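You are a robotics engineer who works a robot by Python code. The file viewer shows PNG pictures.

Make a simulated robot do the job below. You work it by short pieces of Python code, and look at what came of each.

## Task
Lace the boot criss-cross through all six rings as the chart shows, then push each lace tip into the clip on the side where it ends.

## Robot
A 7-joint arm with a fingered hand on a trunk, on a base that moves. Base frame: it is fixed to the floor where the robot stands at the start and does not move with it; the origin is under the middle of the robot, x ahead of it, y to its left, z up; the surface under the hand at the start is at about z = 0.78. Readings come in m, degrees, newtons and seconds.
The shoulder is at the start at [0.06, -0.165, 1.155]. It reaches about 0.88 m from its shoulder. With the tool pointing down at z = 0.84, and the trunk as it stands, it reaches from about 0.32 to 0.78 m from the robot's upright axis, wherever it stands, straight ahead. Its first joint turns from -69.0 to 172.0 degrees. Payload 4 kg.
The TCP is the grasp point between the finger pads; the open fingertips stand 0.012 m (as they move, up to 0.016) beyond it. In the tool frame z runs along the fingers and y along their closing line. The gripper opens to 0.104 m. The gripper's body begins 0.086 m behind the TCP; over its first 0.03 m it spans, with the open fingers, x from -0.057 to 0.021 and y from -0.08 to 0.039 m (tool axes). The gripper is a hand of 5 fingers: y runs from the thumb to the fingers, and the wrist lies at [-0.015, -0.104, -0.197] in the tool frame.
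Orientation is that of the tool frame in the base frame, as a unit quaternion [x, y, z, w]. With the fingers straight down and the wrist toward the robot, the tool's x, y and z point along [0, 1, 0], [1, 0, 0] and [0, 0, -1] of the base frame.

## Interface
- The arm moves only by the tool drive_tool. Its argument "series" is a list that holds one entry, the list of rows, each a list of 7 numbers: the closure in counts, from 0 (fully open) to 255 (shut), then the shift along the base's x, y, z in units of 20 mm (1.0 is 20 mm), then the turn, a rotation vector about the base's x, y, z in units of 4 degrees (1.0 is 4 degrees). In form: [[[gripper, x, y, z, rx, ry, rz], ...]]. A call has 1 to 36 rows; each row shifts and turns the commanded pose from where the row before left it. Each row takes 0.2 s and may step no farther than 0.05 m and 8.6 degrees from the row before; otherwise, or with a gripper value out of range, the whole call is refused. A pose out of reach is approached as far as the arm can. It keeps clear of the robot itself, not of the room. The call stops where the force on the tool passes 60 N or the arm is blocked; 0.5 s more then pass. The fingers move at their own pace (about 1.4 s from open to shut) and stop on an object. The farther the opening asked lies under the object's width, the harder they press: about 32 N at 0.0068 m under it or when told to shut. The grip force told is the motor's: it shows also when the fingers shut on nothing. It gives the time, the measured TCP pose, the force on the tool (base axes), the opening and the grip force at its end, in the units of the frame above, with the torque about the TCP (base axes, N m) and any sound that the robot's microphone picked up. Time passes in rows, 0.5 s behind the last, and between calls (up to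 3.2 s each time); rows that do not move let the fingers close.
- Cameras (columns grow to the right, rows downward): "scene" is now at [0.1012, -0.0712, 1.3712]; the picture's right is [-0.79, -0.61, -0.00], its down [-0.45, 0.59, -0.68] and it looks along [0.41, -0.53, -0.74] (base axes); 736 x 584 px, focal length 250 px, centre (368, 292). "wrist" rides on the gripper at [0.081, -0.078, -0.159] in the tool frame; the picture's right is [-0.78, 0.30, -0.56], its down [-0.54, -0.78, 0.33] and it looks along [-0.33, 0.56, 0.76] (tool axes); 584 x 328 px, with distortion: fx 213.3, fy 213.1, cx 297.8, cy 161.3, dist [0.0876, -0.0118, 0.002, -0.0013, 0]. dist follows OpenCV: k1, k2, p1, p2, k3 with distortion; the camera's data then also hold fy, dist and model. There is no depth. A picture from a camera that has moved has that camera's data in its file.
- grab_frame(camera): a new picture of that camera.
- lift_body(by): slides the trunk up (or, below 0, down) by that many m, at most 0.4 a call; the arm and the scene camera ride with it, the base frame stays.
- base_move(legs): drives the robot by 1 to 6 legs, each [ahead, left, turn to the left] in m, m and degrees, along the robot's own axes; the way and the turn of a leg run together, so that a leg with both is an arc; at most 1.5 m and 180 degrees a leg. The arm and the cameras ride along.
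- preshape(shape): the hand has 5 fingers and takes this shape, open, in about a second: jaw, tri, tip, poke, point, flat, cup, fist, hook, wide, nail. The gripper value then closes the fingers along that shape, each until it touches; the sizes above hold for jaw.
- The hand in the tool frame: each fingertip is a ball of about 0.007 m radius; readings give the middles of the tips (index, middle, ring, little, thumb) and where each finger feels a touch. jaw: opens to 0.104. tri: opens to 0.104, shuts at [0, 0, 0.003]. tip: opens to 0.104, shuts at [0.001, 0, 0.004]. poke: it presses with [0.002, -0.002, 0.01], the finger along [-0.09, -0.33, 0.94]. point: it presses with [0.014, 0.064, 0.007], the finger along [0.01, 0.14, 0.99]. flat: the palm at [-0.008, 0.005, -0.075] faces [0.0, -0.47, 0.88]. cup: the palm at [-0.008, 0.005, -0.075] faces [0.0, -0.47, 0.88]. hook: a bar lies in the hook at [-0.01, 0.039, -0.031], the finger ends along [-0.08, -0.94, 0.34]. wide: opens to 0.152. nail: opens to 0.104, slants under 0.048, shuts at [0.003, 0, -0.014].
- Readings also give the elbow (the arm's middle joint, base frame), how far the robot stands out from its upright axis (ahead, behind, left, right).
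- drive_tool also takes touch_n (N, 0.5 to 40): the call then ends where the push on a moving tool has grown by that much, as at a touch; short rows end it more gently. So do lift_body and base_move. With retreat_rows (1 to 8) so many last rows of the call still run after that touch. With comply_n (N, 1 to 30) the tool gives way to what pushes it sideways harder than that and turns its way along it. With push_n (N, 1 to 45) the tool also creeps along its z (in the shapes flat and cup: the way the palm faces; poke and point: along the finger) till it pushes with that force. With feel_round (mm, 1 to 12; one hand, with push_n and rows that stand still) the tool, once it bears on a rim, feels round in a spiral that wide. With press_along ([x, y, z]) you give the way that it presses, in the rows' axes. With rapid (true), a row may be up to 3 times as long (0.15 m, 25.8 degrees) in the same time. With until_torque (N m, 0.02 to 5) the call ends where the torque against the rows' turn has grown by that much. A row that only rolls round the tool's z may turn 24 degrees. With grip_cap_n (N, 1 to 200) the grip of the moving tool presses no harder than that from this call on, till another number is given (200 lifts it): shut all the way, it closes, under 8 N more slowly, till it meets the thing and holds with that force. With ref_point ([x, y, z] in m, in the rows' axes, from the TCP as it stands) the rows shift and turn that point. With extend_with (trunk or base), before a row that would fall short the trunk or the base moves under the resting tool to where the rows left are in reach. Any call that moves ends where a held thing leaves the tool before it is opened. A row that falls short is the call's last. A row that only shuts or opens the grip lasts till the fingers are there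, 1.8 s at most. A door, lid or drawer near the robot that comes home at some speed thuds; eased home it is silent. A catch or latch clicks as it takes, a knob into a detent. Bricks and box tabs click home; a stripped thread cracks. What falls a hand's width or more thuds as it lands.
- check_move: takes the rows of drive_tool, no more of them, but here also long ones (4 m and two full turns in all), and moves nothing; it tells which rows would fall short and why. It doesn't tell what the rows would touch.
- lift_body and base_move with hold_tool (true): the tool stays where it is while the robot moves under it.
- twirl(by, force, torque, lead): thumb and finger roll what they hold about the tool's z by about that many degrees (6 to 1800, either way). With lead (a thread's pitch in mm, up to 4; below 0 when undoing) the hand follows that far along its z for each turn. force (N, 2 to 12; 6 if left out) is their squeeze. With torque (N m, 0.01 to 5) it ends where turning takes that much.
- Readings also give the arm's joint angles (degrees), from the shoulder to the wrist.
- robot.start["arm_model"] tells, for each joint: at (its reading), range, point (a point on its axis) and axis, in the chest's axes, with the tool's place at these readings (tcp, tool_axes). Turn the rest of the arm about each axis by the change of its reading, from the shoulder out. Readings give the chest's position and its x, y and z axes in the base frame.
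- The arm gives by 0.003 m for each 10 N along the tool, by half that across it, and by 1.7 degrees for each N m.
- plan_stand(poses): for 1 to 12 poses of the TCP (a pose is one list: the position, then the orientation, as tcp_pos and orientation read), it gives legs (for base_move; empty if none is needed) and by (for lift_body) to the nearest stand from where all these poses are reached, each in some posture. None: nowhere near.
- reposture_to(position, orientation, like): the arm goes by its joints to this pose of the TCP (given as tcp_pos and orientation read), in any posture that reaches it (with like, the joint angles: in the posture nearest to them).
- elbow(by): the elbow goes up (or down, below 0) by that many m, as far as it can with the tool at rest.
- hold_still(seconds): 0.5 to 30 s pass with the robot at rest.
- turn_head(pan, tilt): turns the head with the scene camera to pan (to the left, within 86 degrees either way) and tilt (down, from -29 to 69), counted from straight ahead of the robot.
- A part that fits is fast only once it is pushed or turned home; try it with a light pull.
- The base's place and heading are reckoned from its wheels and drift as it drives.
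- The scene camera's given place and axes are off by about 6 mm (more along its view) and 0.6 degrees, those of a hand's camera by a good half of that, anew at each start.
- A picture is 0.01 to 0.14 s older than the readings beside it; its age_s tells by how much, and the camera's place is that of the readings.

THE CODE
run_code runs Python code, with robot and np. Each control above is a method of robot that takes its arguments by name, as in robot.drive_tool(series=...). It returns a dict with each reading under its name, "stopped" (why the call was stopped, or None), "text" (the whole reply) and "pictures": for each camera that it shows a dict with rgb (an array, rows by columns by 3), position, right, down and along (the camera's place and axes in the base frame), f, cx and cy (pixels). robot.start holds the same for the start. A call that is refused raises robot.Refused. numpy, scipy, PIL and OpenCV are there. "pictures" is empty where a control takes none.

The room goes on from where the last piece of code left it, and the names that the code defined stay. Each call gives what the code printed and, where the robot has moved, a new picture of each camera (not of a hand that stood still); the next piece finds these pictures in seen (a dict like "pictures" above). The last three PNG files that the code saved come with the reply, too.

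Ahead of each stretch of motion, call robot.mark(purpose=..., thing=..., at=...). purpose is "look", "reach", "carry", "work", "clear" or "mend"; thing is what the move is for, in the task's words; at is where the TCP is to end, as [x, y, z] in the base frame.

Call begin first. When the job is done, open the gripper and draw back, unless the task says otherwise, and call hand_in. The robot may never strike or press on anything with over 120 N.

Request:
begin()

```text
The code runs in /workdir/runs/start0.
time_s: 0.0
tcp_pos: [0.3433, -0.393, 1.1517]
orientation: [0.707, 0.708, 0.0, 0.0]
contact_force: [0.4, -0.7, 0.9]
moment: [0.0, -0.01, 0.01]
width: 0.1034
grasp_force: 0.1
shape: jaw
fingertips: [[0.006, 0.0578, 0.0031], [-0.011, 0.059, 0.0039], [-0.0277, 0.0592, -0.0003], [-0.0428, 0.0568, -0.0187], [-0.0004, -0.0584, 0.0022]]
joint angles: [47.9, 127.5, -28.9, 121.9, 116.9, -60.3, 11.3]
elbow: [-0.0769, -0.4406, 1.3017]
trunk travel left (down, up): [-0.65, 0.26]
robot x, y, heading: [0.0019, -0.0003, 0.1]
stands out: [0.42, 0.24, 0.24, 0.518]
chest position: [-0.0002, -0.0051, 1.1554]
chest axes: [[1.0, 0.0, -0.0002], [0.0, 1.0, 0.0037], [0.0002, -0.0037, 1.0]]
head pan, tilt: [-52.4, 47.3]
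at 0 s; pictures: scene, wrist
```

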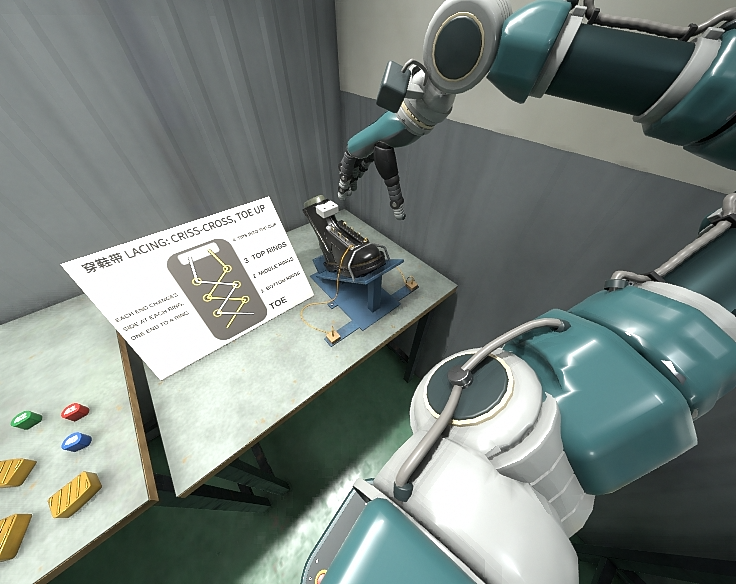

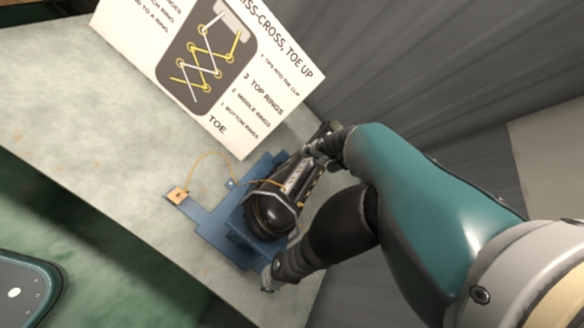

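```python
import numpy as np, cv2
from PIL import Image
print({k:(v if k!='pictures' else None) for k,v in robot.start.items()})
P=robot.start['pictures']
for k,p in P.items():
    print(k,{a:b for a,b in p.items() if a!='rgb'})
def crop(p,box,s,name):
    im=Image.fromarray(p['rgb'] if isinstance(p,dict) else p).crop(box)
    im=im.resize((im.width*s,im.height*s),Image.LANCZOS); im.save(name)
crop(P['scene'],(280,170,450,360),6,'a.png')
crop(P['scene'],(60,190,320,390),4,'b.png')
crop(P['wrist'],(140,90,380,310),5,'c.png')
```

```text
{'stopped': None, 'text': 'time_s: 0.0\ntcp_pos: [0.3433, -0.393, 1.1517]\norientation: [0.707, 0.708, 0.0, 0.0]\ncontact_force: [0.4, -0.7, 0.9]\nmoment: [0.0, -0.01, 0.01]\nwidth: 0.1034\ngrasp_force: 0.1\nshape: jaw\nfingertips: [[0.006, 0.0578, 0.0031], [-0.011, 0.059, 0.0039], [-0.0277, 0.0592, -0.0003], [-0.0428, 0.0568, -0.0187], [-0.0004, -0.0584, 0.0022]]\njoint angles: [47.9, 127.5, -28.9, 121.9, 116.9, -60.3, 11.3]\nelbow: [-0.0769, -0.4406, 1.3017]\ntrunk travel left (down, up): [-0.65, 0.26]\nrobot x, y, heading: [0.0019, -0.0003, 0.1]\nstands out: [0.42, 0.24, 0.24, 0.518]\nchest position: [-0.0002, -0.0051, 1.1554]\nchest axes: [[1.0, 0.0, -0.0002], [0.0, 1.0, 0.0037], [0.0002, -0.0037, 1.0]]\nhead pan, tilt: [-52.4, 47.3]', 'time_s': 0.0, 'tcp_pos': [0.3433, -0.393, 1.1517], 'orientation': [0.707, 0.708, 0.0, 0.0], 'contact_force': [0.4, -0.7, 0.9], 'moment': [0.0, -0.01, 0.01], 'width': 0.1034, 'grasp_force': 0.1, 'shape': 'jaw', 'fingertips': [[0.006, 0.0578, 0.0031], [-0.011, 0.059, 0.0039], [-0.0277, 0.0592, -0.0003], [-0.0428, 0.0568, -0.0187], [-0.0004, -0.0584, 0.0022]], 'joint angles': [47.9, 127.5, -28.9, 121.9, 116.9, -60.3, 11.3], 'elbow': [-0.0769, -0.4406, 1.3017], 'trunk travel left (down, up)': [-0.65, 0.26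], 'robot x, y, heading': [0.0019, -0.0003, 0.1], 'stands out': [0.42, 0.24, 0.24, 0.518], 'chest position': [-0.0002, -0.0051, 1.1554], 'chest axes': [[1.0, 0.0, -0.0002], [0.0, 1.0, 0.0037], [0.0002, -0.0037, 1.0]], 'head pan, tilt': [-52.4, 47.3], 'pictures': None, 'arm_model': {'at': [47.86, 127.45, -28.94, 121.93, 116.9, -60.28, 11.25], 'range': [[-66.0, 170.0], [-23.0, 147.0], [-147.0, 147.0], [2.0, 144.0], [-164.0, 164.0], [-115.0, 115.0], [-172.0, 172.0]], 'point': [[0.0598, -0.0907, 0.0003], [0.0598, -0.1607, 0.0005], [0.0138, -0.2415, 0.0424], [-0.0761, -0.4359, 0.1481], [0.0257, -0.435, 0.1711], [0.2386, -0.3979, 0.1962], [0.2717, -0.3982, 0.1523]], 'axis': [[0.0, -1.0, 0.0037], [-0.6709, -0.0028, -0.7416], [-0.451, -0.7923, 0.4109], [-0.1906, 0.5353, 0.8229], [0.9785, 0.1705, 0.1157], [0.1561, -0.98, 0.1237], [0.6019, -0.0049, -0.7986]], 'slides': [False, False, False, False, False, False, False], 'tcp': [0.343, -0.3841, -0.0011], 'tool_axes': [[-0.0003, 1.0, -0.0063], [1.0, 0.0003, 0.0001], [0.0001, -0.0063, -1.0]]}}
scene {'position': array([ 0.1012, -0.0712,  1.3712]), 'right': array([-0.7922, -0.6103, -0.0021]), 'down': array([-0.4489,  0.5851, -0.6753]), 'along': array([ 0.4134, -0.534 , -0.7375]), 'f': 250.4, 'cx': 368.0, 'cy': 292.0, 'age_s': 0.115}
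wrist {'position': array([ 0.265 , -0.3124,  1.3106]), 'right': array([ 0.2967, -0.7774,  0.5546]), 'down': array([-0.7769, -0.5343, -0.3331]), 'along': array([ 0.5554, -0.332 , -0.7625]), 'f': 213.3, 'cx': 297.8, 'cy': 161.3, 'fy': 213.1, 'dist': array([ 0.0876, -0.0118,  0.002 , -0.0013,  0.    ]), 'model': 'radial', 'age_s': 0.123}
at 0 s; pictures: a.png, b.png, c.png
```

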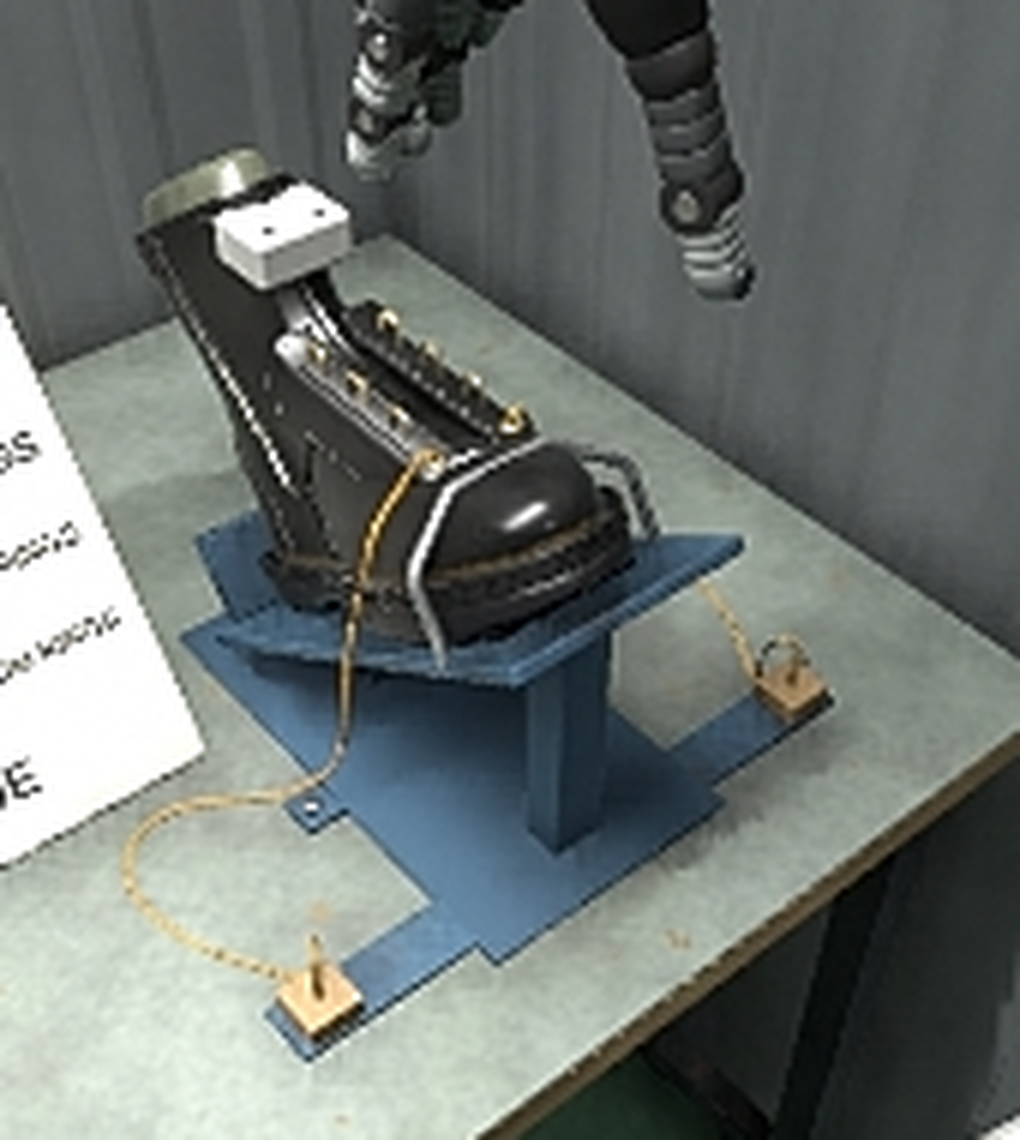

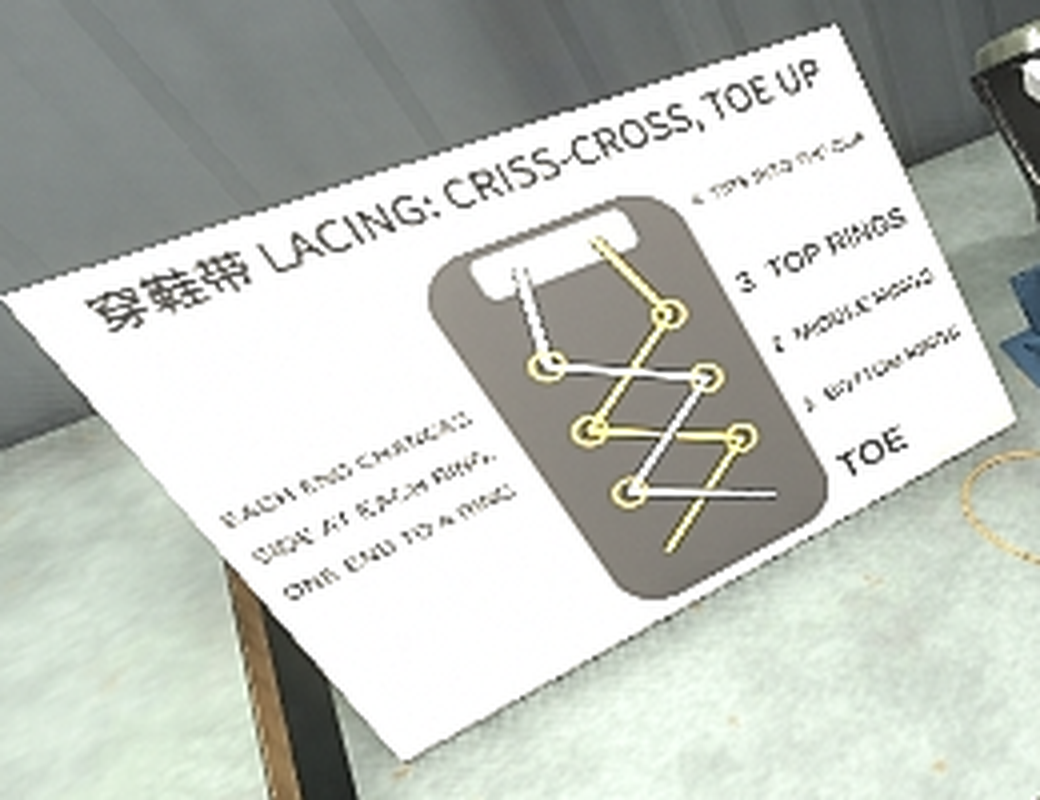

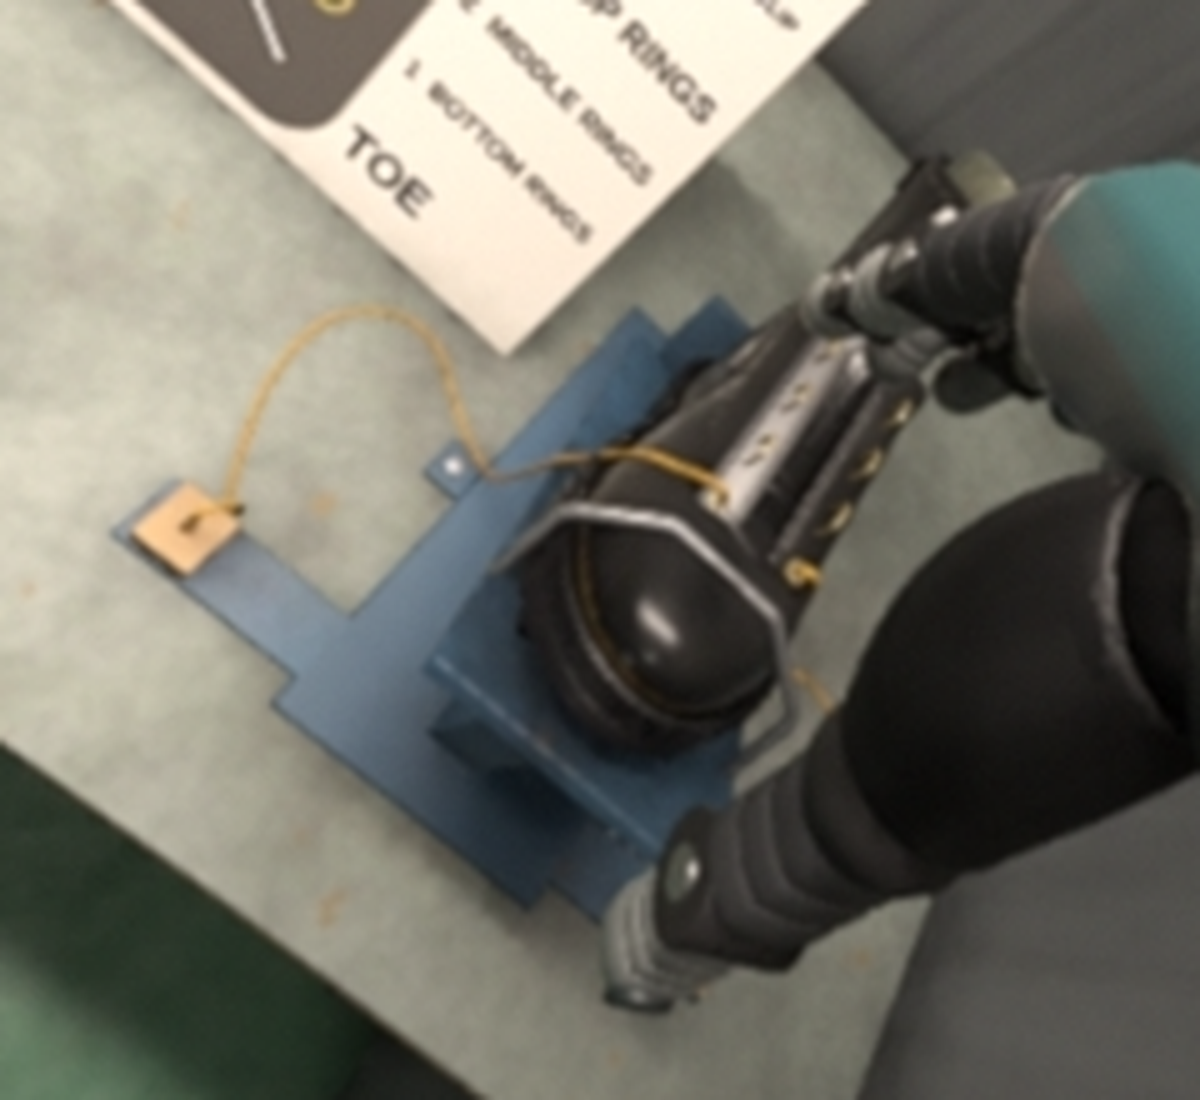

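```python
from scipy.spatial.transform import Rotation as Rot
np.set_printoptions(precision=4,suppress=True,linewidth=160)
def ray(p,u,v):
    if 'dist' in p:
        K=np.array([[p['f'],0,p['cx']],[0,p['fy'],p['cy']],[0,0,1]])
        x,y=cv2.undistortPointsIter(np.array([[[u,v]]],float),K,np.array(p['dist'],float),None,None,(3,50,1e-9))[0,0]
    else:
        x=(u-p['cx'])/p['f'];y=(v-p['cy'])/p['f']
    d=p['right']*x+p['down']*y+p['along']
    return np.array(p['position']),d/np.linalg.norm(d)
def proj(p,X):
    X=np.atleast_2d(X)-p['position']
    c=np.stack([X@p['right'],X@p['down'],X@p['along']],1)
    if 'dist' in p:
        K=np.array([[p['f'],0,p['cx']],[0,p['fy'],p['cy']],[0,0,1]])
        return cv2.projectPoints(c,np.zeros(3),np.zeros(3),K,np.array(p['dist'],float))[0][:,0]
    return c[:,:2]/c[:,2:]*p['f']+[p['cx'],p['cy']]
def tri(*obs):
    A=np.zeros((3,3));b=np.zeros(3);rs=[]
    for p,u,v in obs:
        o,d=ray(p,u,v);M=np.eye(3)-np.outer(d,d);A+=M;b+=M@o;rs.append((o,M))
    X=np.linalg.solve(A,b)
    return X,[round(float(np.linalg.norm(M@(X-o))),4) for o,M in rs]
def onz(p,u,v,z):
    o,d=ray(p,u,v);return o+d*(z-o[2])/d[2]
S0,W0=P['scene'],P['wrist']
sa=lambda x,y:(S0,280+x/6-.5,170+y/6-.5)
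wc=lambda x,y:(W0,140+x/5-.5,90+y/5-.5)
for n,a,b in [('blockL hole',(320,995),(188,526)),('tipL top',(314,935),(236,510)),('bolt',(312,806),(453,466)),('eyeL',(430,460),(716,495)),('eyeR',(513,420),(798,573)),
 ('L1',(398,413),(760,452)),('L2',(358,385),(795,398)),('L3',(318,352),(826,352)),('R1',(473,385),(838,520)),('R2',(432,352),(870,465)),('R3',(388,320),(900,412)),
 ('base corner',(497,962),(275,708)),('base corner2',(722,802),(530,908)),('plate corner',(520,675),(428,662)),('card corner',(205,750),(505,353)),('basefar',(182,635),(637,308))]:
    print(n,*tri(sa(*a),wc(*b)))
print('blockR',onz(*sa(793,682),0.80))
print('clip',[onz(*sa(268,230),z) for z in (0.98,1.0,1.02)])
for uv in [(457,286),(178,497),(345,208),(160,500),(120,335)]:
    print(uv,onz(S0,*uv,0.78))
```

```text
blockL hole [ 0.3933 -0.3035  0.8048] [0.0047, 0.0047]
tipL top [ 0.4011 -0.314   0.8316] [0.0059, 0.0059]
bolt [ 0.4733 -0.3839  0.7992] [0.0056, 0.0056]
eyeL [ 0.4309 -0.4384  0.9973] [0.0046, 0.0046]
eyeR [ 0.4193 -0.477   1.0005] [0.0039, 0.0039]
L1 [ 0.4491 -0.4425  1.0094] [0.0058, 0.0058]
L2 [ 0.4785 -0.4499  1.0062] [0.0054, 0.0054]
L3 [ 0.5031 -0.4537  1.0096] [0.0065, 0.0065]
R1 [ 0.4461 -0.4851  1.0016] [0.0047, 0.0047]
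R2 [ 0.4726 -0.4898  1.0044] [0.0049, 0.0049]
R3 [ 0.5013 -0.495   1.006 ] [0.0056, 0.0056]
base corner [ 0.3471 -0.3717  0.7928] [0.0055, 0.0055]
base corner2 [ 0.3143 -0.5073  0.8036] [0.0045, 0.0045]
plate corner [ 0.3448 -0.383   0.972 ] [0.0023, 0.0023]
card corner [ 0.5424 -0.3782  0.7978] [0.0062, 0.0062]
basefar [ 0.6133 -0.4302  0.7976] [0.0069, 0.0069]
blockR [ 0.3341 -0.6     0.8   ]
clip [array([ 0.6403, -0.5496,  0.98  ]), array([ 0.6127, -0.5251,  1.    ]), array([ 0.5851, -0.5007,  1.02  ])]
(457, 286) [ 0.2179 -0.6975  0.78  ]
(178, 497) [0.398 0.116 0.78 ]
(345, 208) [ 0.8382 -0.8516  0.78  ]
(160, 500) [0.4197 0.1381 0.78  ]
(120, 335) [0.8796 0.0475 0.78  ]
at 0 s; pictures: none, as the robot has not moved
```

```python
AM=robot.start['arm_model']
q0=np.array(AM['at']);JR=np.array(AM['range']);JP=np.array(AM['point']);JA=np.array(AM['axis']);JA/=np.linalg.norm(JA,axis=1)[:,None]
T0=np.array(AM['tcp']);R0=Rot.from_matrix(np.array(AM['tool_axes']).T).as_matrix()
chest_p=np.array(robot.start['chest position']);chest_R=np.array(robot.start['chest axes']).T
def fk(q,cp=None,cR=None,full=False):
    cp=chest_p if cp is None else cp; cR=chest_R if cR is None else cR
    R=cR.copy();t=cp.copy();pts=[];axs=[]
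    for i in range(7):
        pts.append(R@JP[i]+t);axs.append(R@JA[i])
        Ri=Rot.from_rotvec(JA[i]*np.radians(q[i]-q0[i])).as_matrix()
        t=t+R@(JP[i]-Ri@JP[i]);R=R@Ri
    if full: return R@T0+t,R@R0,np.array(pts),np.array(axs)
    return R@T0+t,R@R0
print(fk(q0,full=True))
crop(S0,(315,315,350,350),24,'a.png')
crop(S0,(395,260,430,295),24,'b.png')
crop(S0,(305,195,385,260),14,'c.png')
```

```text
(array([ 0.3428, -0.3892,  1.1528]), array([[-0.0003,  1.    , -0.0001],
       [ 1.    ,  0.0003, -0.0026],
       [-0.0026, -0.0001, -1.    ]]), array([[ 0.0596, -0.0958,  1.1554],
       [ 0.0596, -0.1658,  1.1553],
       [ 0.0136, -0.2468,  1.1969],
       [-0.0763, -0.4415,  1.3019],
       [ 0.0255, -0.4407,  1.3249],
       [ 0.2384, -0.4037,  1.3501],
       [ 0.2715, -0.4039,  1.3062]]), array([[ 0.    , -1.    ,  0.    ],
       [-0.671 , -0.0001, -0.7414],
       [-0.4509, -0.7938,  0.4081],
       [-0.1904,  0.5322,  0.8249],
       [ 0.9786,  0.1701,  0.1161],
       [ 0.1561, -0.9804,  0.12  ],
       [ 0.6017, -0.0019, -0.7987]]))
at 0 s; pictures: a.png, b.png, c.png
```

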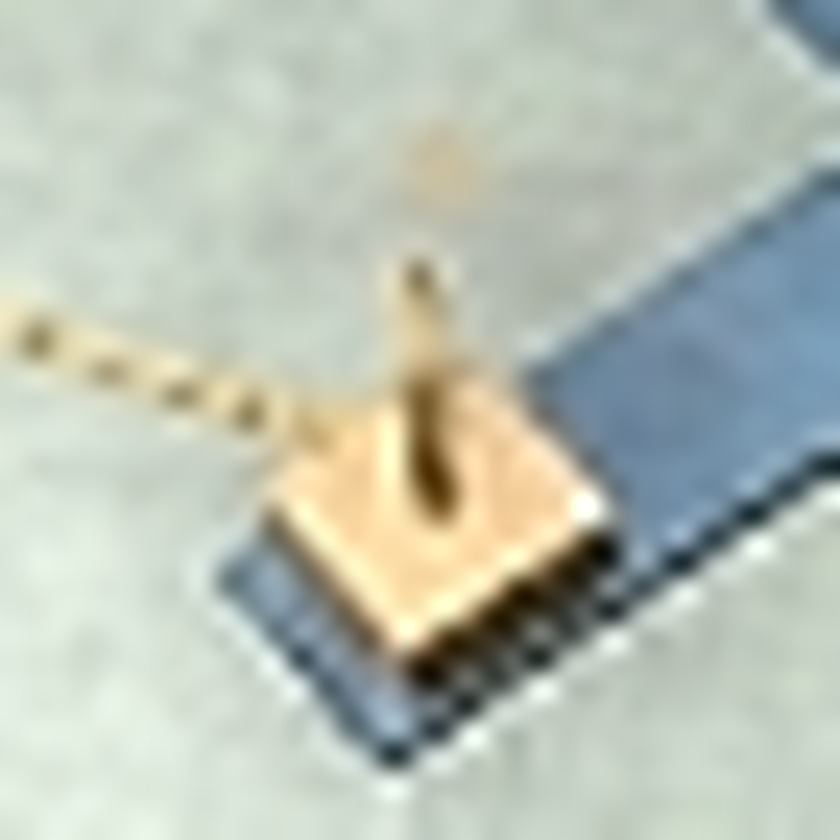

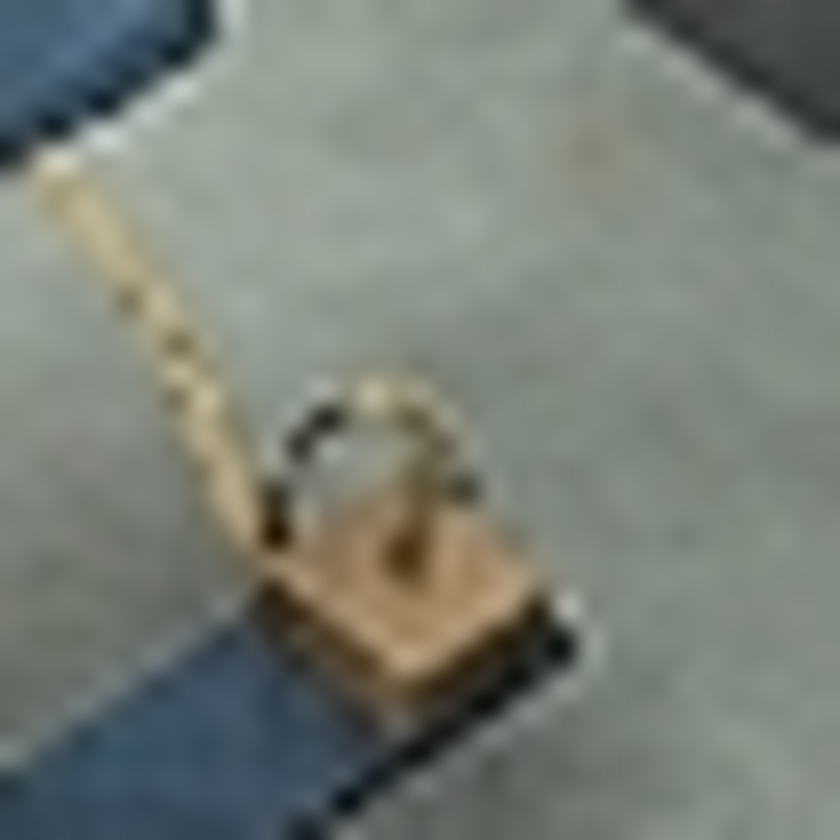

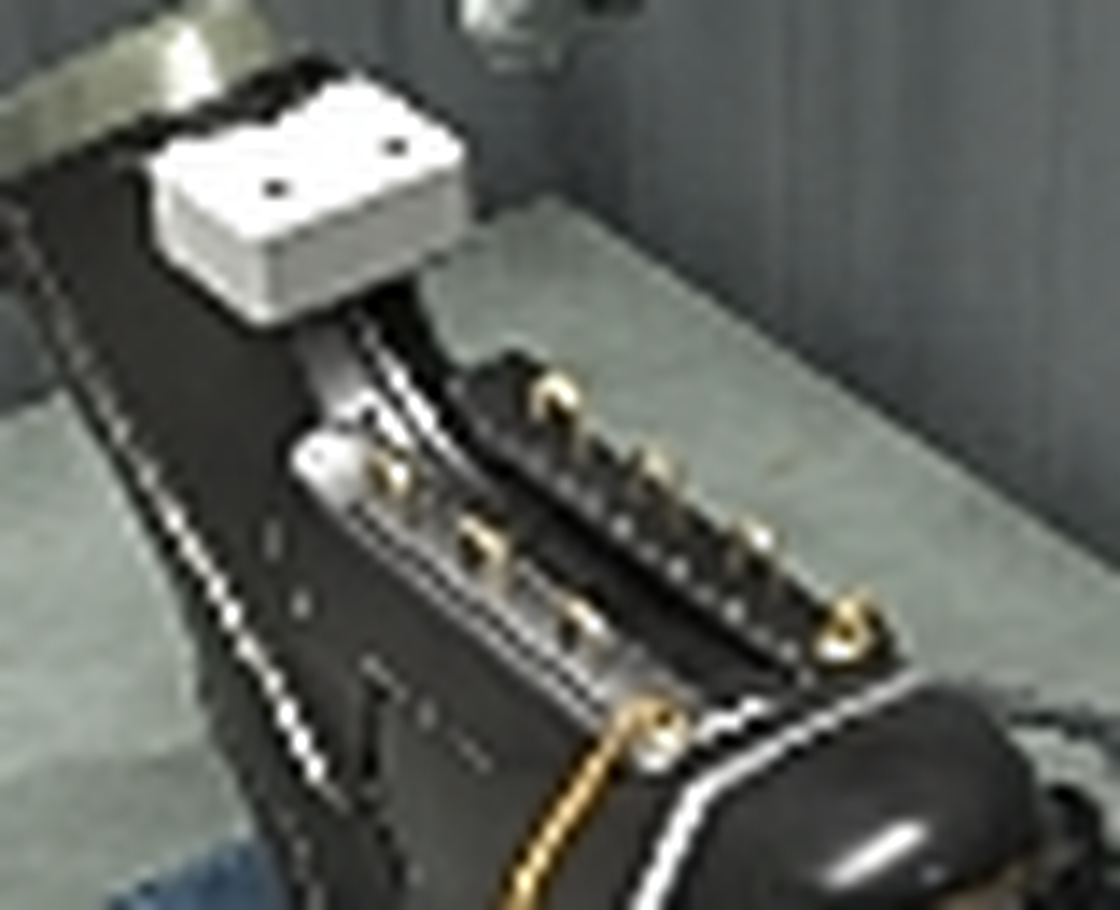

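```python
st={'r':robot.start,'g':0}
LOG=[]
def pose(r=None):
    r=r or st['r']
    return np.array(r['tcp_pos'],float),Rot.from_quat(r['orientation']).as_matrix()
def show(r,keys=('stopped','tcp_pos','orientation','contact_force','moment','width','grasp_force','joint angles','elbow')):
    print({k:r.get(k) for k in keys})
    ex={k:v for k,v in r.items() if k not in keys and k not in robot.start}
    if ex: print(ex)
def path_rows(wps,p0,R0_,g0,step=0.03,ang=6.5,ease=True):
    """wps: list of (p,R,g). polyline, evenly timed with eased ends"""
    Ps=[p0]+[np.array(w[0],float) for w in wps];Rs=[R0_]+[w[1] for w in wps];Gs=[g0]+[w[2] for w in wps]
    L=[max(np.linalg.norm(Ps[i+1]-Ps[i])/step,np.degrees(Rot.from_matrix(Rs[i+1]@Rs[i].T).magnitude())/ang,1e-6) for i in range(len(wps))]
    C=np.r_[0,np.cumsum(L)];T=C[-1]
    n=int(np.ceil(T))+(1 if ease and T>1.5 else 0);n=max(n,1)
    w=np.ones(n)
    if ease and n>=3: w[0]=w[-1]=0.5
    s=np.cumsum(w)/w.sum()*T
    rows=[];pp,RR=p0,R0_
    for si in s:
        i=min(np.searchsorted(C,si,side='right')-1,len(L)-1);f=min((si-C[i])/L[i],1)
        p=Ps[i]+f*(Ps[i+1]-Ps[i]);R=Rot.from_rotvec(f*Rot.from_matrix(Rs[i+1]@Rs[i].T).as_rotvec()).as_matrix()@Rs[i]
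        g=Gs[i]+f*(Gs[i+1]-Gs[i])
        rows.append([float(round(g))]+list((p-pp)/0.02)+list(np.degrees(Rot.from_matrix(R@RR.T).as_rotvec())/4));pp,RR=p,R
    return [[float(x) for x in r] for r in rows]
def drive(rows,**kw):
    r=robot.drive_tool(series=[rows],**kw);st['r']=r;st['g']=rows[-1][0];LOG.append(r);return r
def go(wps,step=0.03,ang=6.5,tail=0,quiet=False,**kw):
    p,R=pose();rows=path_rows(wps,p,R,st['g'],step,ang)
    rows+= [[rows[-1][0],0,0,0,0,0,0]]*tail
    while rows:
        r=drive(rows[:36],**kw);rows=rows[36:]
        if r['stopped']: break
    if not quiet: show(r)
    return r
def chk(wps):
    p,R=pose();rows=path_rows(wps,p,R,st['g'],0.08,16)
    return robot.check_move(series=[rows[:36]])['text']
hd=np.radians(-12.3)
U=np.array([np.cos(hd),np.sin(hd),0]);V=np.array([-np.sin(hd),np.cos(hd),0]);Z=np.array([0,0,1.])
RS=np.array([V,U,-Z]).T
def rot(ax,deg): return Rot.from_rotvec(np.array(ax)*np.radians(deg)).as_matrix()
print(chk([([0.42,-0.55,1.09],RS,150)]))
robot.mark(purpose='reach',thing='right lace tip',at=[0.42,-0.55,1.09])
r=robot.preshape(shape='tip');st['r']=r;print(r['text'])
r=go([([0.42,-0.55,1.09],RS,170)]);print(r['text'])
W1=r['pictures'].get('wrist');S1=r['pictures'].get('scene');print(r['pictures'].keys())
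```

```text
every row is in reach
fingertips at the last pose, as now bent (base frame): [[0.478, -0.555, 1.087], [0.475, -0.572, 1.086], [0.472, -0.588, 1.09], [0.467, -0.603, 1.109], [0.363, -0.536, 1.088]]
time_s: 0.9
tcp_pos: [0.3435, -0.3929, 1.1513]
orientation: [0.707, 0.708, 0.0, 0.0]
contact_force: [0.3, -0.7, 0.3]
moment: [0.02, -0.02, 0.0]
width: 0.1034
grasp_force: 0.0
shape: tip
fingertips: [[0.0005, 0.0583, 0.0038], [-0.0085, -0.0047, -0.0423], [-0.0252, -0.0083, -0.0512], [-0.0358, -0.0091, -0.055], [-0.0004, -0.0584, 0.0022]]
joint angles: [47.8, 127.4, -29.0, 121.9, 116.9, -60.2, 11.3]
elbow: [-0.0776, -0.4451, 1.3025]
trunk travel left (down, up): [-0.65, 0.26]
robot x, y, heading: [0.0019, -0.0003, 0.1]
stands out: [0.411, 0.24, 0.24, 0.518]
chest position: [-0.0002, -0.0051, 1.1554]
chest axes: [[1.0, 0.0, -0.0002], [0.0, 1.0, 0.0037], [0.0002, -0.0037, 1.0]]
head pan, tilt: [-52.4, 47.3]
{'stopped': None, 'tcp_pos': [0.419, -0.5489, 1.093], 'orientation': [0.78, 0.626, 0.0, -0.001], 'contact_force': [0.1, 0.4, -0.4], 'moment': [0.02, 0.01, -0.01], 'width': 0.0355, 'grasp_force': 0.0, 'joint angles': [35.4, 114.6, -32.9, 96.8, 105.9, -55.7, 7.0], 'elbow': [-0.0009, -0.4827, 1.2702]}
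{"joints allow a turn about the tool's z of": [190.0, -70.0]}
time_s: 3.8
tcp_pos: [0.419, -0.5489, 1.093]
orientation: [0.78, 0.626, 0.0, -0.001]
contact_force: [0.1, 0.4, -0.4]
moment: [0.02, 0.01, -0.01]
width: 0.0355
grasp_force: 0.0
shape: tip
fingertips: [[0.0015, 0.024, 0.0045], [-0.009, -0.0041, -0.0472], [-0.0256, -0.007, -0.0551], [-0.0362, -0.0083, -0.0619], [0.0007, -0.0251, 0.0026]]
joint angles: [35.4, 114.6, -32.9, 96.8, 105.9, -55.7, 7.0]
elbow: [-0.0009, -0.4827, 1.2702]
joints allow a turn about the tool's z of: [190.0, -70.0]
trunk travel left (down, up): [-0.65, 0.26]
robot x, y, heading: [0.0019, -0.0003, 0.1]
stands out: [0.469, 0.24, 0.24, 0.614]
chest position: [0.001, -0.0053, 1.1539]
chest axes: [[1.0, 0.0, -0.0006], [0.0, 1.0, 0.0043], [0.0006, -0.0043, 1.0]]
head pan, tilt: [-52.4, 47.3]
dict_keys([])
at 4 s; pictures: scene, wrist
```

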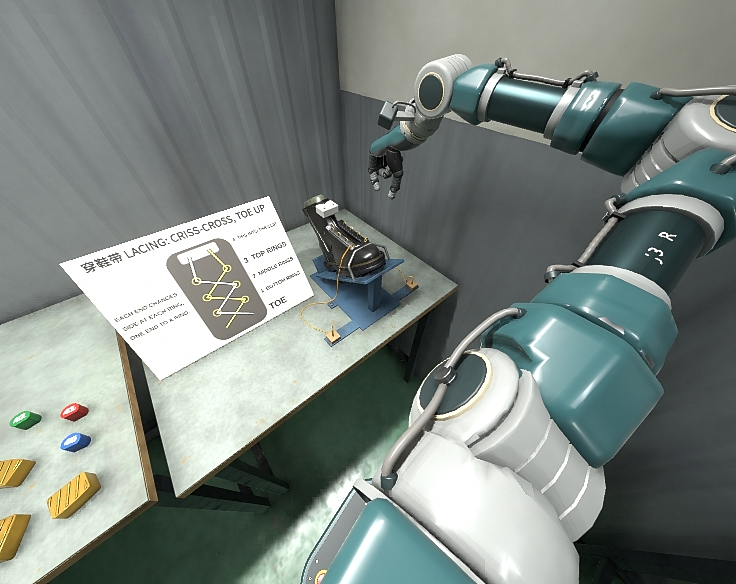

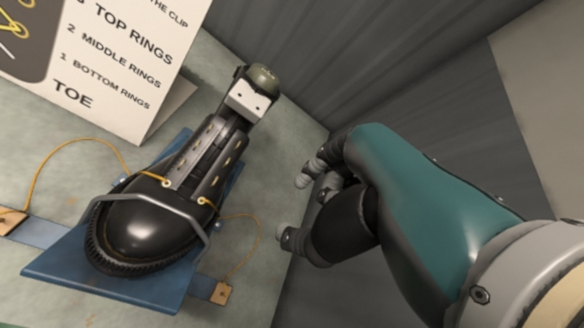

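```python
W1=seen['wrist'];S1=seen['scene']
crop(W1,(140,55,300,225),6,'a.png')
crop(W1,(190,190,280,315),8,'b.png')
crop(S1,(350,60,470,210),6,'c.png')
print({a:b for a,b in W1.items() if a!='rgb'})
```

```text
{'position': array([ 0.3592, -0.4517,  1.2499]), 'right': array([ 0.1233, -0.8221,  0.5558]), 'down': array([-0.8745, -0.3548, -0.3308]), 'along': array([ 0.4692, -0.4452, -0.7627]), 'f': 213.3, 'cx': 297.8, 'cy': 161.3, 'fy': 213.1, 'dist': array([ 0.0876, -0.0118,  0.002 , -0.0013,  0.    ]), 'model': 'radial', 'age_s': 0.119}
at 4 s; pictures: a.png, b.png, c.png
```

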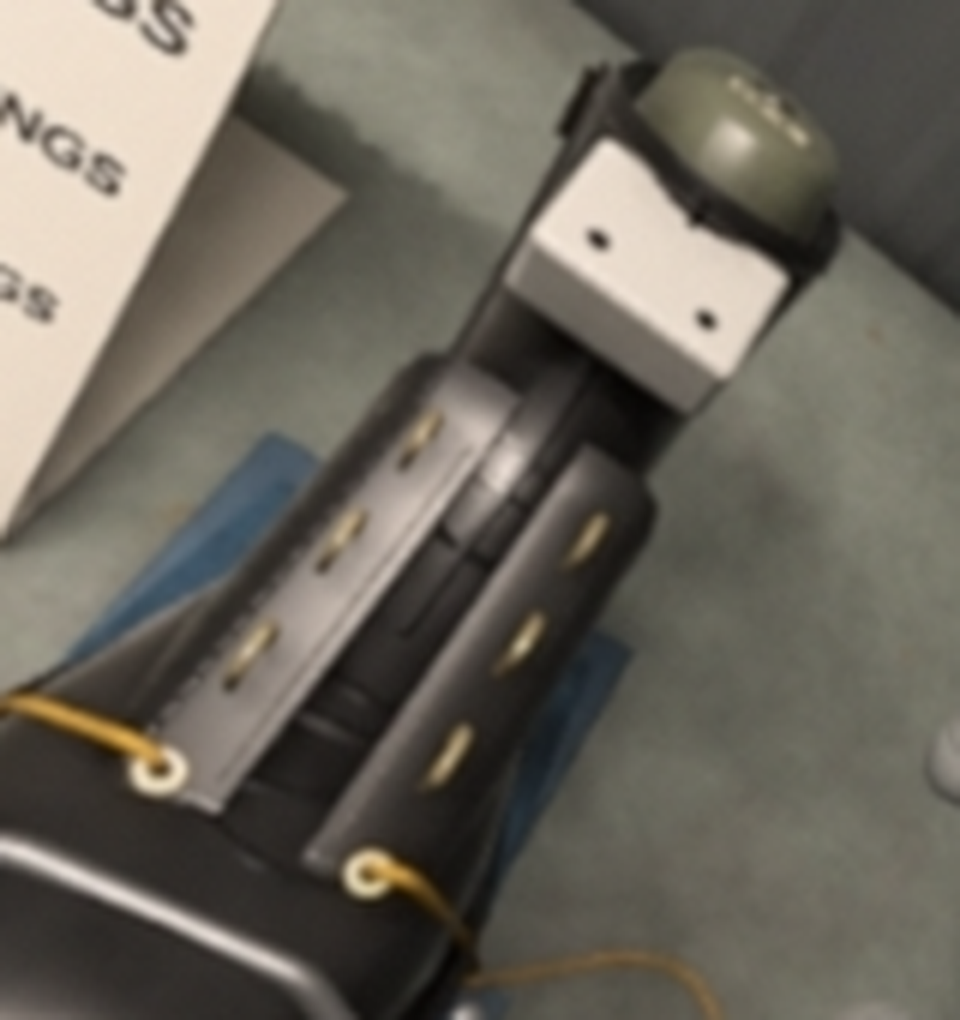

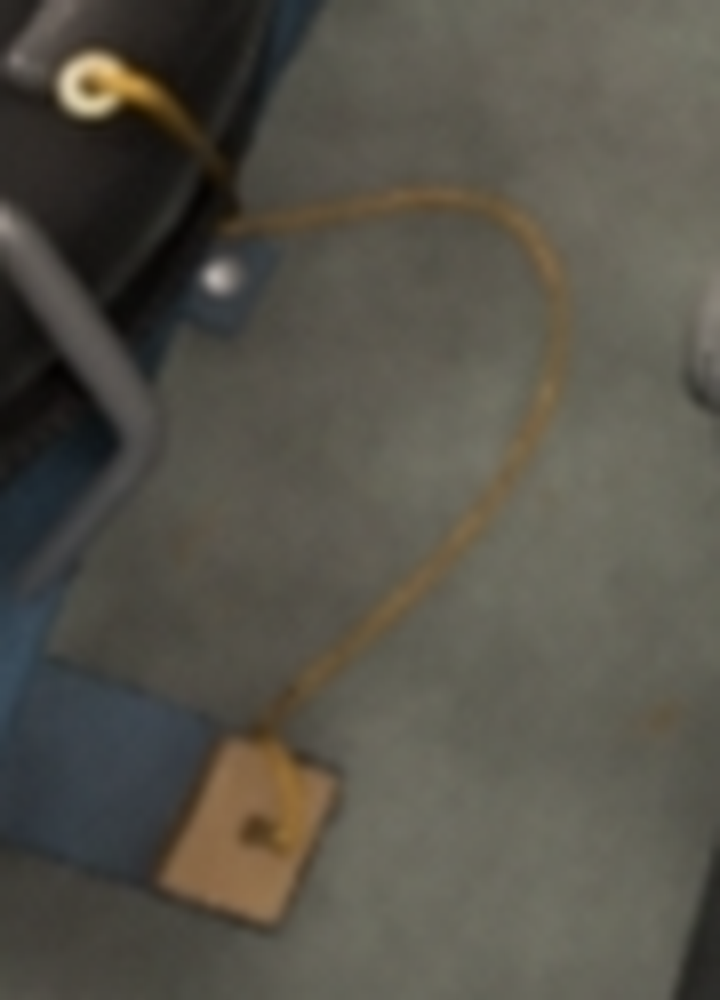

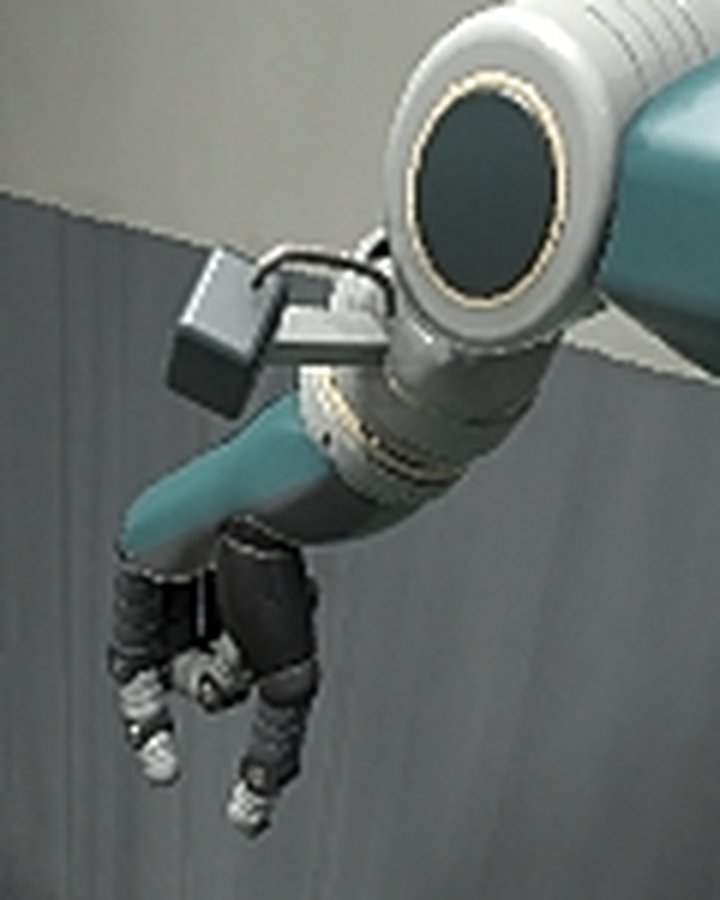

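```python
w1=lambda x,y:(W1,140+x/6-.5,55+y/6-.5)
w1b=lambda x,y:(W1,190+x/8-.5,190+y/8-.5)
for n,a,b,c in [('eyeL',(430,465),(716,497),(158,770)),('eyeR',(513,422),(798,573),(370,874)),
 ('L1',(398,413),(760,452),(250,655)),('L2',(358,385),(795,398),(341,540)),('L3',(318,352),(826,352),(421,440)),('R1',(473,385),(838,520),(450,757)),('R2',(432,352),(870,465),(523,641)),('R3',(388,320),(900,412),(590,537))]:
    print(n,*tri(wc(*b),w1(*c)),*tri(sa(*a),w1(*c)))
print('clipL',tri(sa(268,230),w1(598,239)),'clipR',tri(sa(320,213),w1(707,319)))
print('clip corners',tri(sa(263,252),w1(530,236)),tri(sa(350,216),w1(726,378)),tri(sa(265,288),w1(506,285)))
print('blockR',tri(sa(793,685),w1b(255,830)))
print('idx',tri((S1,350+158/6,60+762/6),(W1,301,181)),pose()[0]+pose()[1]@[0.0015,0.024,0.0045])
print(proj(W1,pose()[0]+np.array([[0.0015,0.024,0.0045],[0.0007,-0.0251,0.0026]])@pose()[1].T))
print(proj(S1,pose()[0]+np.array([[0.0015,0.024,0.0045],[0.0007,-0.0251,0.0026]])@pose()[1].T))
crop(W1,(260,130,360,270),8,'a.png')
```

```text
eyeL [ 0.4343 -0.4483  0.9797] [0.0008, 0.0008] [ 0.4366 -0.4458  0.9871] [0.0057, 0.0057]
eyeR [ 0.4235 -0.4874  0.9849] [0.0001, 0.0001] [ 0.425  -0.4843  0.9926] [0.004, 0.004]
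L1 [ 0.4564 -0.4544  0.988 ] [0.0001, 0.0001] [ 0.4575 -0.4513  1.0002] [0.006, 0.006]
L2 [ 0.486  -0.4607  0.9869] [0.0001, 0.0001] [ 0.4863 -0.4578  0.998 ] [0.0058, 0.0058]
L3 [ 0.5159 -0.4678  0.9844] [0.0003, 0.0003] [ 0.5146 -0.4641  0.9988] [0.0066, 0.0066]
R1 [ 0.4475 -0.4929  0.9917] [0.0, 0.0] [ 0.4499 -0.4897  0.9972] [0.0049, 0.0049]
R2 [ 0.4761 -0.4991  0.9919] [0.0, 0.0] [ 0.4777 -0.4956  0.9989] [0.005, 0.005]
R3 [ 0.5065 -0.506   0.9909] [0.0004, 0.0004] [ 0.5076 -0.502   0.9993] [0.0061, 0.0061]
clipL (array([ 0.5546, -0.4798,  1.035 ]), [0.0064, 0.0064]) clipR (array([ 0.5487, -0.5058,  1.0345]), [0.0058, 0.0058])
clip corners (array([ 0.5475, -0.4681,  1.033 ]), [0.0055, 0.0055]) (array([ 0.5368, -0.5128,  1.0341]), [0.0059, 0.0059]) (array([ 0.5484, -0.4681,  1.0151]), [0.0063, 0.0063])
blockR (array([ 0.3267, -0.5922,  0.8096]), [0.0036, 0.0036])
idx (array([ 0.4348, -0.5409,  1.1041]), [0.0036, 0.0036]) [ 0.4428 -0.5526  1.0885]
[[301.4497 177.9175]
 [286.476  226.3937]]
[[377.8781 190.8453]
 [392.2212 197.4672]]
at 4 s; pictures: a.png
```

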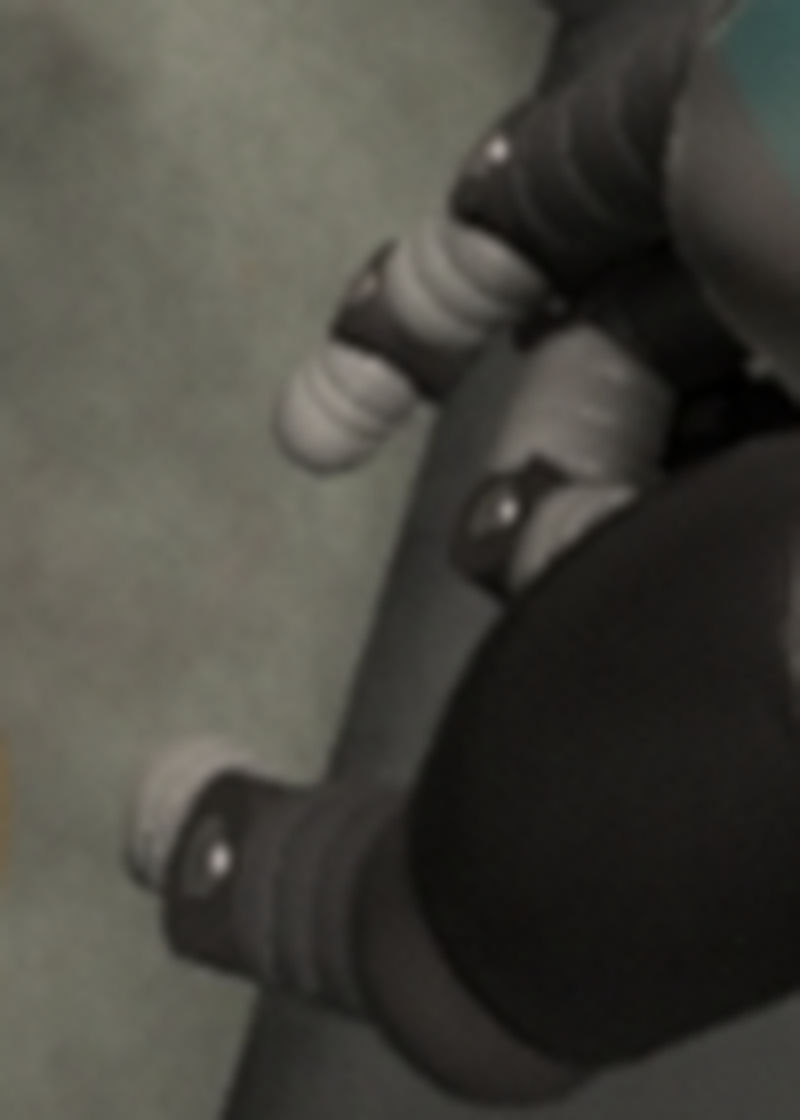

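```python
from scipy.optimize import least_squares
O=np.array([0.429,-0.468,0.0])
def B(u,v,z): return O+u*U+v*V+z*Z
def toB(p): p=np.array(p)-O; return np.array([p@U,p@V,p[2]]) if p.ndim==1 else np.stack([p@U,p@V,p[:,2]],1)
def ik(p,R,qi,cp=None,cR=None,wmid=0.002):
    mid=JR.mean(1);half=(JR[:,1]-JR[:,0])/2
    def f(q):
        t,Rq=fk(q,cp,cR)
        return np.r_[(t-p)*10,Rot.from_matrix(Rq@R.T).as_rotvec()*2,wmid*((q-mid)/half)**3*10,wmid*(q-qi)/100]
    s=least_squares(f,np.clip(qi,JR[:,0]+1,JR[:,1]-1),bounds=(JR[:,0],JR[:,1]),x_scale=50)
    t,Rq,pts,_=fk(s.x,cp,cR,True)
    return s.x,np.linalg.norm(t-p),np.degrees(Rot.from_matrix(Rq@R.T).magnitude()),pts
def Rh(yaw=0,roll=0,pitch=0):
    # roll>0: fingers point to tool +x side (camera goes up); pitch>0: fingers point to +y side; yaw about the vertical (left positive)
    return rot(Z,yaw)@rot(U,roll)@rot(V,-pitch)@RS
qn=np.array(st['r']['joint angles'])
def t(name,p,R,qi=None,**k):
    q,e,a,pts=ik(p,R,qn if qi is None else qi,**k)
    print(f'{name:22s}',np.round(q),round(e,3),round(a,1),'elbow',toB(pts[3]).round(2),'wrist',toB(pts[5]).round(2));return q
print(Rh(0,30)[:,2],toB([0.3267,-0.597,0.8]),toB([0.398,-0.307,0.8]))
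bR=np.array([0.327,-0.597,0.82]);bL=np.array([0.398,-0.307,0.82])
for yaw in (0,30,45,60,90,120):
    t(f'pickR y{yaw}',bR,Rh(yaw,-55))
for yaw in (0,30,45,60,90,120):
    t(f'pickL y{yaw}',bL,Rh(yaw,-55))
for roll in (0,35):
    t(f'thread0 r{roll}',B(.06,0,.995),Rh(0,roll))
    q=qn
    for yaw in (-45,-90,-135,-180):
        q=t(f'thread{yaw} r{roll}',B(.06,0,.995),Rh(yaw,roll),q)
    q=qn
    for yaw in (45,90,135,180):
        q=t(f'thread{yaw} r{roll}',B(.06,0,.995),Rh(yaw,roll),q)
```

```text
[ 0.1065  0.4885 -0.866 ] [-0.0725 -0.1478  0.8   ] [-0.0646  0.1507  0.8   ]
pickR y0               [ 11.  98. -61. 115.   0. -68.  67.] 0.0 0.0 elbow [-0.35 -0.11  1.19] wrist [-0.18  0.01  0.95]
pickR y30              [ 11. 107. -76. 113. -41. -47.  89.] 0.0 0.0 elbow [-0.37 -0.11  1.24] wrist [-0.24 -0.07  0.95]
pickR y45              [  9. 109. -79. 107. 111.  44. -71.] 0.0 0.0 elbow [-0.36 -0.11  1.25] wrist [-0.25 -0.11  0.95]
pickR y60              [  7. 108. -80.  98.  83.  47. -53.] 0.0 0.0 elbow [-0.36 -0.11  1.24] wrist [-0.26 -0.16  0.95]
pickR y90              [  5. 101. -76.  74.  41.  66. -30.] 0.0 0.0 elbow [-0.35 -0.11  1.2 ] wrist [-0.23 -0.25  0.95]
pickR y120             [  9.  85. -56.  41.  -2.  96. -19.] 0.0 0.0 elbow [-0.34 -0.11  1.11] wrist [-0.15 -0.31  0.95]
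pickL y0               [ -7.   4.  -8. 125. -53. -87. -10.] 0.0 0.0 elbow [-0.44  0.19  0.82] wrist [-0.17  0.3   0.95]
pickL y30              [-21.  25.  -6. 136. -28. -69. -13.] 0.0 0.0 elbow [-0.49  0.06  0.86] wrist [-0.23  0.23  0.95]
pickL y45              [  1.  76. -49. 137. -24. -70.  34.] 0.0 0.0 elbow [-0.34 -0.1   1.06] wrist [-0.25  0.19  0.95]
pickL y60              [  6.  88. -59. 136. -33. -52.  43.] 0.0 0.0 elbow [-0.34 -0.11  1.13] wrist [-0.25  0.14  0.95]
pickL y90              [ 10.  99. -64. 125.  90.  23. -89.] 0.0 0.0 elbow [-0.35 -0.11  1.19] wrist [-0.22  0.05  0.95]
pickL y120             [ 113.  101. -147.  109.  155.  -40. -172.] 0.002 0.9 elbow [-0.4  -0.12  1.12] wrist [-0.15 -0.01  0.95]
thread0 r0             [ 26.  96. -25. 102.  80. -56.  26.] 0.0 0.0 elbow [-0.35 -0.11  1.19] wrist [-0.04 -0.02  1.19]
thread-45 r0           [-18. 112.   8. 106.  69. -69.  88.] 0.0 0.0 elbow [-0.3  -0.08  1.27] wrist [-0.02  0.06  1.19]
thread-90 r0           [-38. 127.  18.  93.  88. -86. 125.] 0.0 0.0 elbow [-0.23 -0.01  1.31] wrist [0.04 0.1  1.19]
thread-135 r0          [-51. 137.  20.  69. 114. -99. 149.] 0.0 0.0 elbow [-0.17  0.04  1.3 ] wrist [0.12 0.08 1.19]
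thread-180 r0          [ -61.  142.   10.   45.  146. -109.  172.] 0.0 0.0 elbow [-0.14  0.07  1.27] wrist [0.16 0.02 1.19]
thread45 r0            [ 32.  84. -20.  83. 106. -72. -39.] 0.0 0.0 elbow [-0.32 -0.11  1.13] wrist [-0.   -0.08  1.19]
thread90 r0            [ 84.  73. -74.  58. 120. -98. -87.] 0.0 0.0 elbow [-0.24 -0.07  1.15] wrist [ 0.08 -0.1   1.19]
thread135 r0           [ 107.   55. -123.   39.  134. -115. -138.] 0.0 0.0 elbow [-0.17 -0.    1.21] wrist [ 0.14 -0.06  1.19]
thread180 r0           [ 115.   52. -135.   53.  120. -115. -172.] 0.008 3.4 elbow [-0.17  0.01  1.24] wrist [0.15 0.02 1.19]
thread0 r35            [ 74.  96. -77.  86. 127. -49.   0.] 0.0 0.0 elbow [-0.36 -0.12  1.16] wrist [-0.04 -0.13  1.15]
thread-45 r35          [ 58. 104. -65. 113.  59. -42.  98.] 0.0 0.0 elbow [-0.4  -0.12  1.2 ] wrist [-0.1  -0.01  1.15]
thread-90 r35          [ 56.  85. -55. 118.  39. -96. 142.] 0.0 0.0 elbow [-0.31 -0.1   1.14] wrist [-0.07  0.1   1.15]
thread-135 r35         [ 107.   65. -111.   93.   62. -115.  172.] 0.017 7.8 elbow [-0.21 -0.05  1.19] wrist [0.05 0.14 1.16]
thread-180 r35         [ 101.   32. -147.   26.  110. -115.  172.] 0.063 13.0 elbow [-0.1   0.11  1.19] wrist [0.21 0.08 1.15]
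thread45 r35           [  71.   69.  -56.   44.  123. -100.  -41.] 0.0 0.0 elbow [-0.23 -0.06  1.12] wrist [ 0.07 -0.16  1.15]
thread90 r35           [ 104.   48. -146.   25.  164. -115.  -92.] 0.018 6.6 elbow [-0.15  0.03  1.2 ] wrist [ 0.15 -0.09  1.16]
thread135 r35          [ 110.   42. -147.   41.  136. -115. -126.] 0.019 10.0 elbow [-0.13  0.06  1.23] wrist [0.18 0.03 1.16]
thread180 r35          [ 114.   40. -145.   58.  109. -115. -155.] 0.0 0.0 elbow [-0.13  0.07  1.25] wrist [0.16 0.13 1.15]
at 4 s; pictures: none, as the robot has not moved
```

```python
q=t('look',B(0.05,-0.05,1.035),Rh(0,-55))
q=t('mid',B(-0.03,0.13,1.02),Rh(20,-55),q)
q=t('pre',B(-0.10,0.18,0.87),Rh(45,-55),q)
q=t('pick',bL,Rh(45,-55),q)
print(chk([(B(0.05,-0.05,1.035),Rh(0,-55),170),(B(-0.03,0.13,1.02),Rh(20,-55),170),(B(-0.10,0.18,0.87),Rh(45,-55),170),(bL,Rh(45,-55),170)]))
def cam_at(p,R):
    Rt=Rot.from_quat(robot.start['orientation']).as_matrix();pt=np.array(robot.start['tcp_pos'])
    c=dict(W0);c['position']=p+R@Rt.T@(W0['position']-pt)
    for k in('right','down','along'): c[k]=R@Rt.T@W0[k]
    return c
c=cam_at(B(0.05,-0.05,1.035),Rh(0,-55));print(toB(c['position']),proj(c,[B(u,v,0.99) for u in(.025,.055,.085) for v in(.02,-.02)]))
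```

```text
look                   [-20. 114.   6. 115.  40. -77.  42.] 0.0 0.0 elbow [-0.29 -0.07  1.28] wrist [-0.05  0.1   1.16]
mid                    [-32. 125.  21. 143.  38. -89.  59.] 0.0 0.0 elbow [-0.25 -0.03  1.32] wrist [-0.18  0.24  1.15]
pre                    [-66. 147.   3. 144.  -5. -92.  92.] 0.03 1.2 elbow [-0.12  0.09  1.25] wrist [-0.25  0.21  0.98]
pick                   [-66. 135.   0. 139. -16. -83.  86.] 0.01 3.0 elbow [-0.15  0.03  1.23] wrist [-0.24  0.17  0.96]
would fall short: row 7, 8, 9, 10 (row 7: joint 4 at its end (1 is at the shoulder); short by 0.035 m and 5.0 degrees; another posture of the arm reaches the last pose; with extend_with the robot looks for a place from which the rows are in reach)
fingertips at the last pose, as now bent (base frame): [[0.42, -0.296, 0.814], [0.377, -0.28, 0.851], [0.376, -0.284, 0.869], [0.376, -0.285, 0.882], [0.378, -0.323, 0.815]]
[-0.0282  0.1265  1.06  ] [[209.6051 166.5131]
 [227.2598 196.5788]
 [233.4337 131.1374]
 [245.0892 164.7831]
 [251.9237 103.1129]
 [259.5233 138.7189]]
at 4 s; pictures: scene, wrist
```

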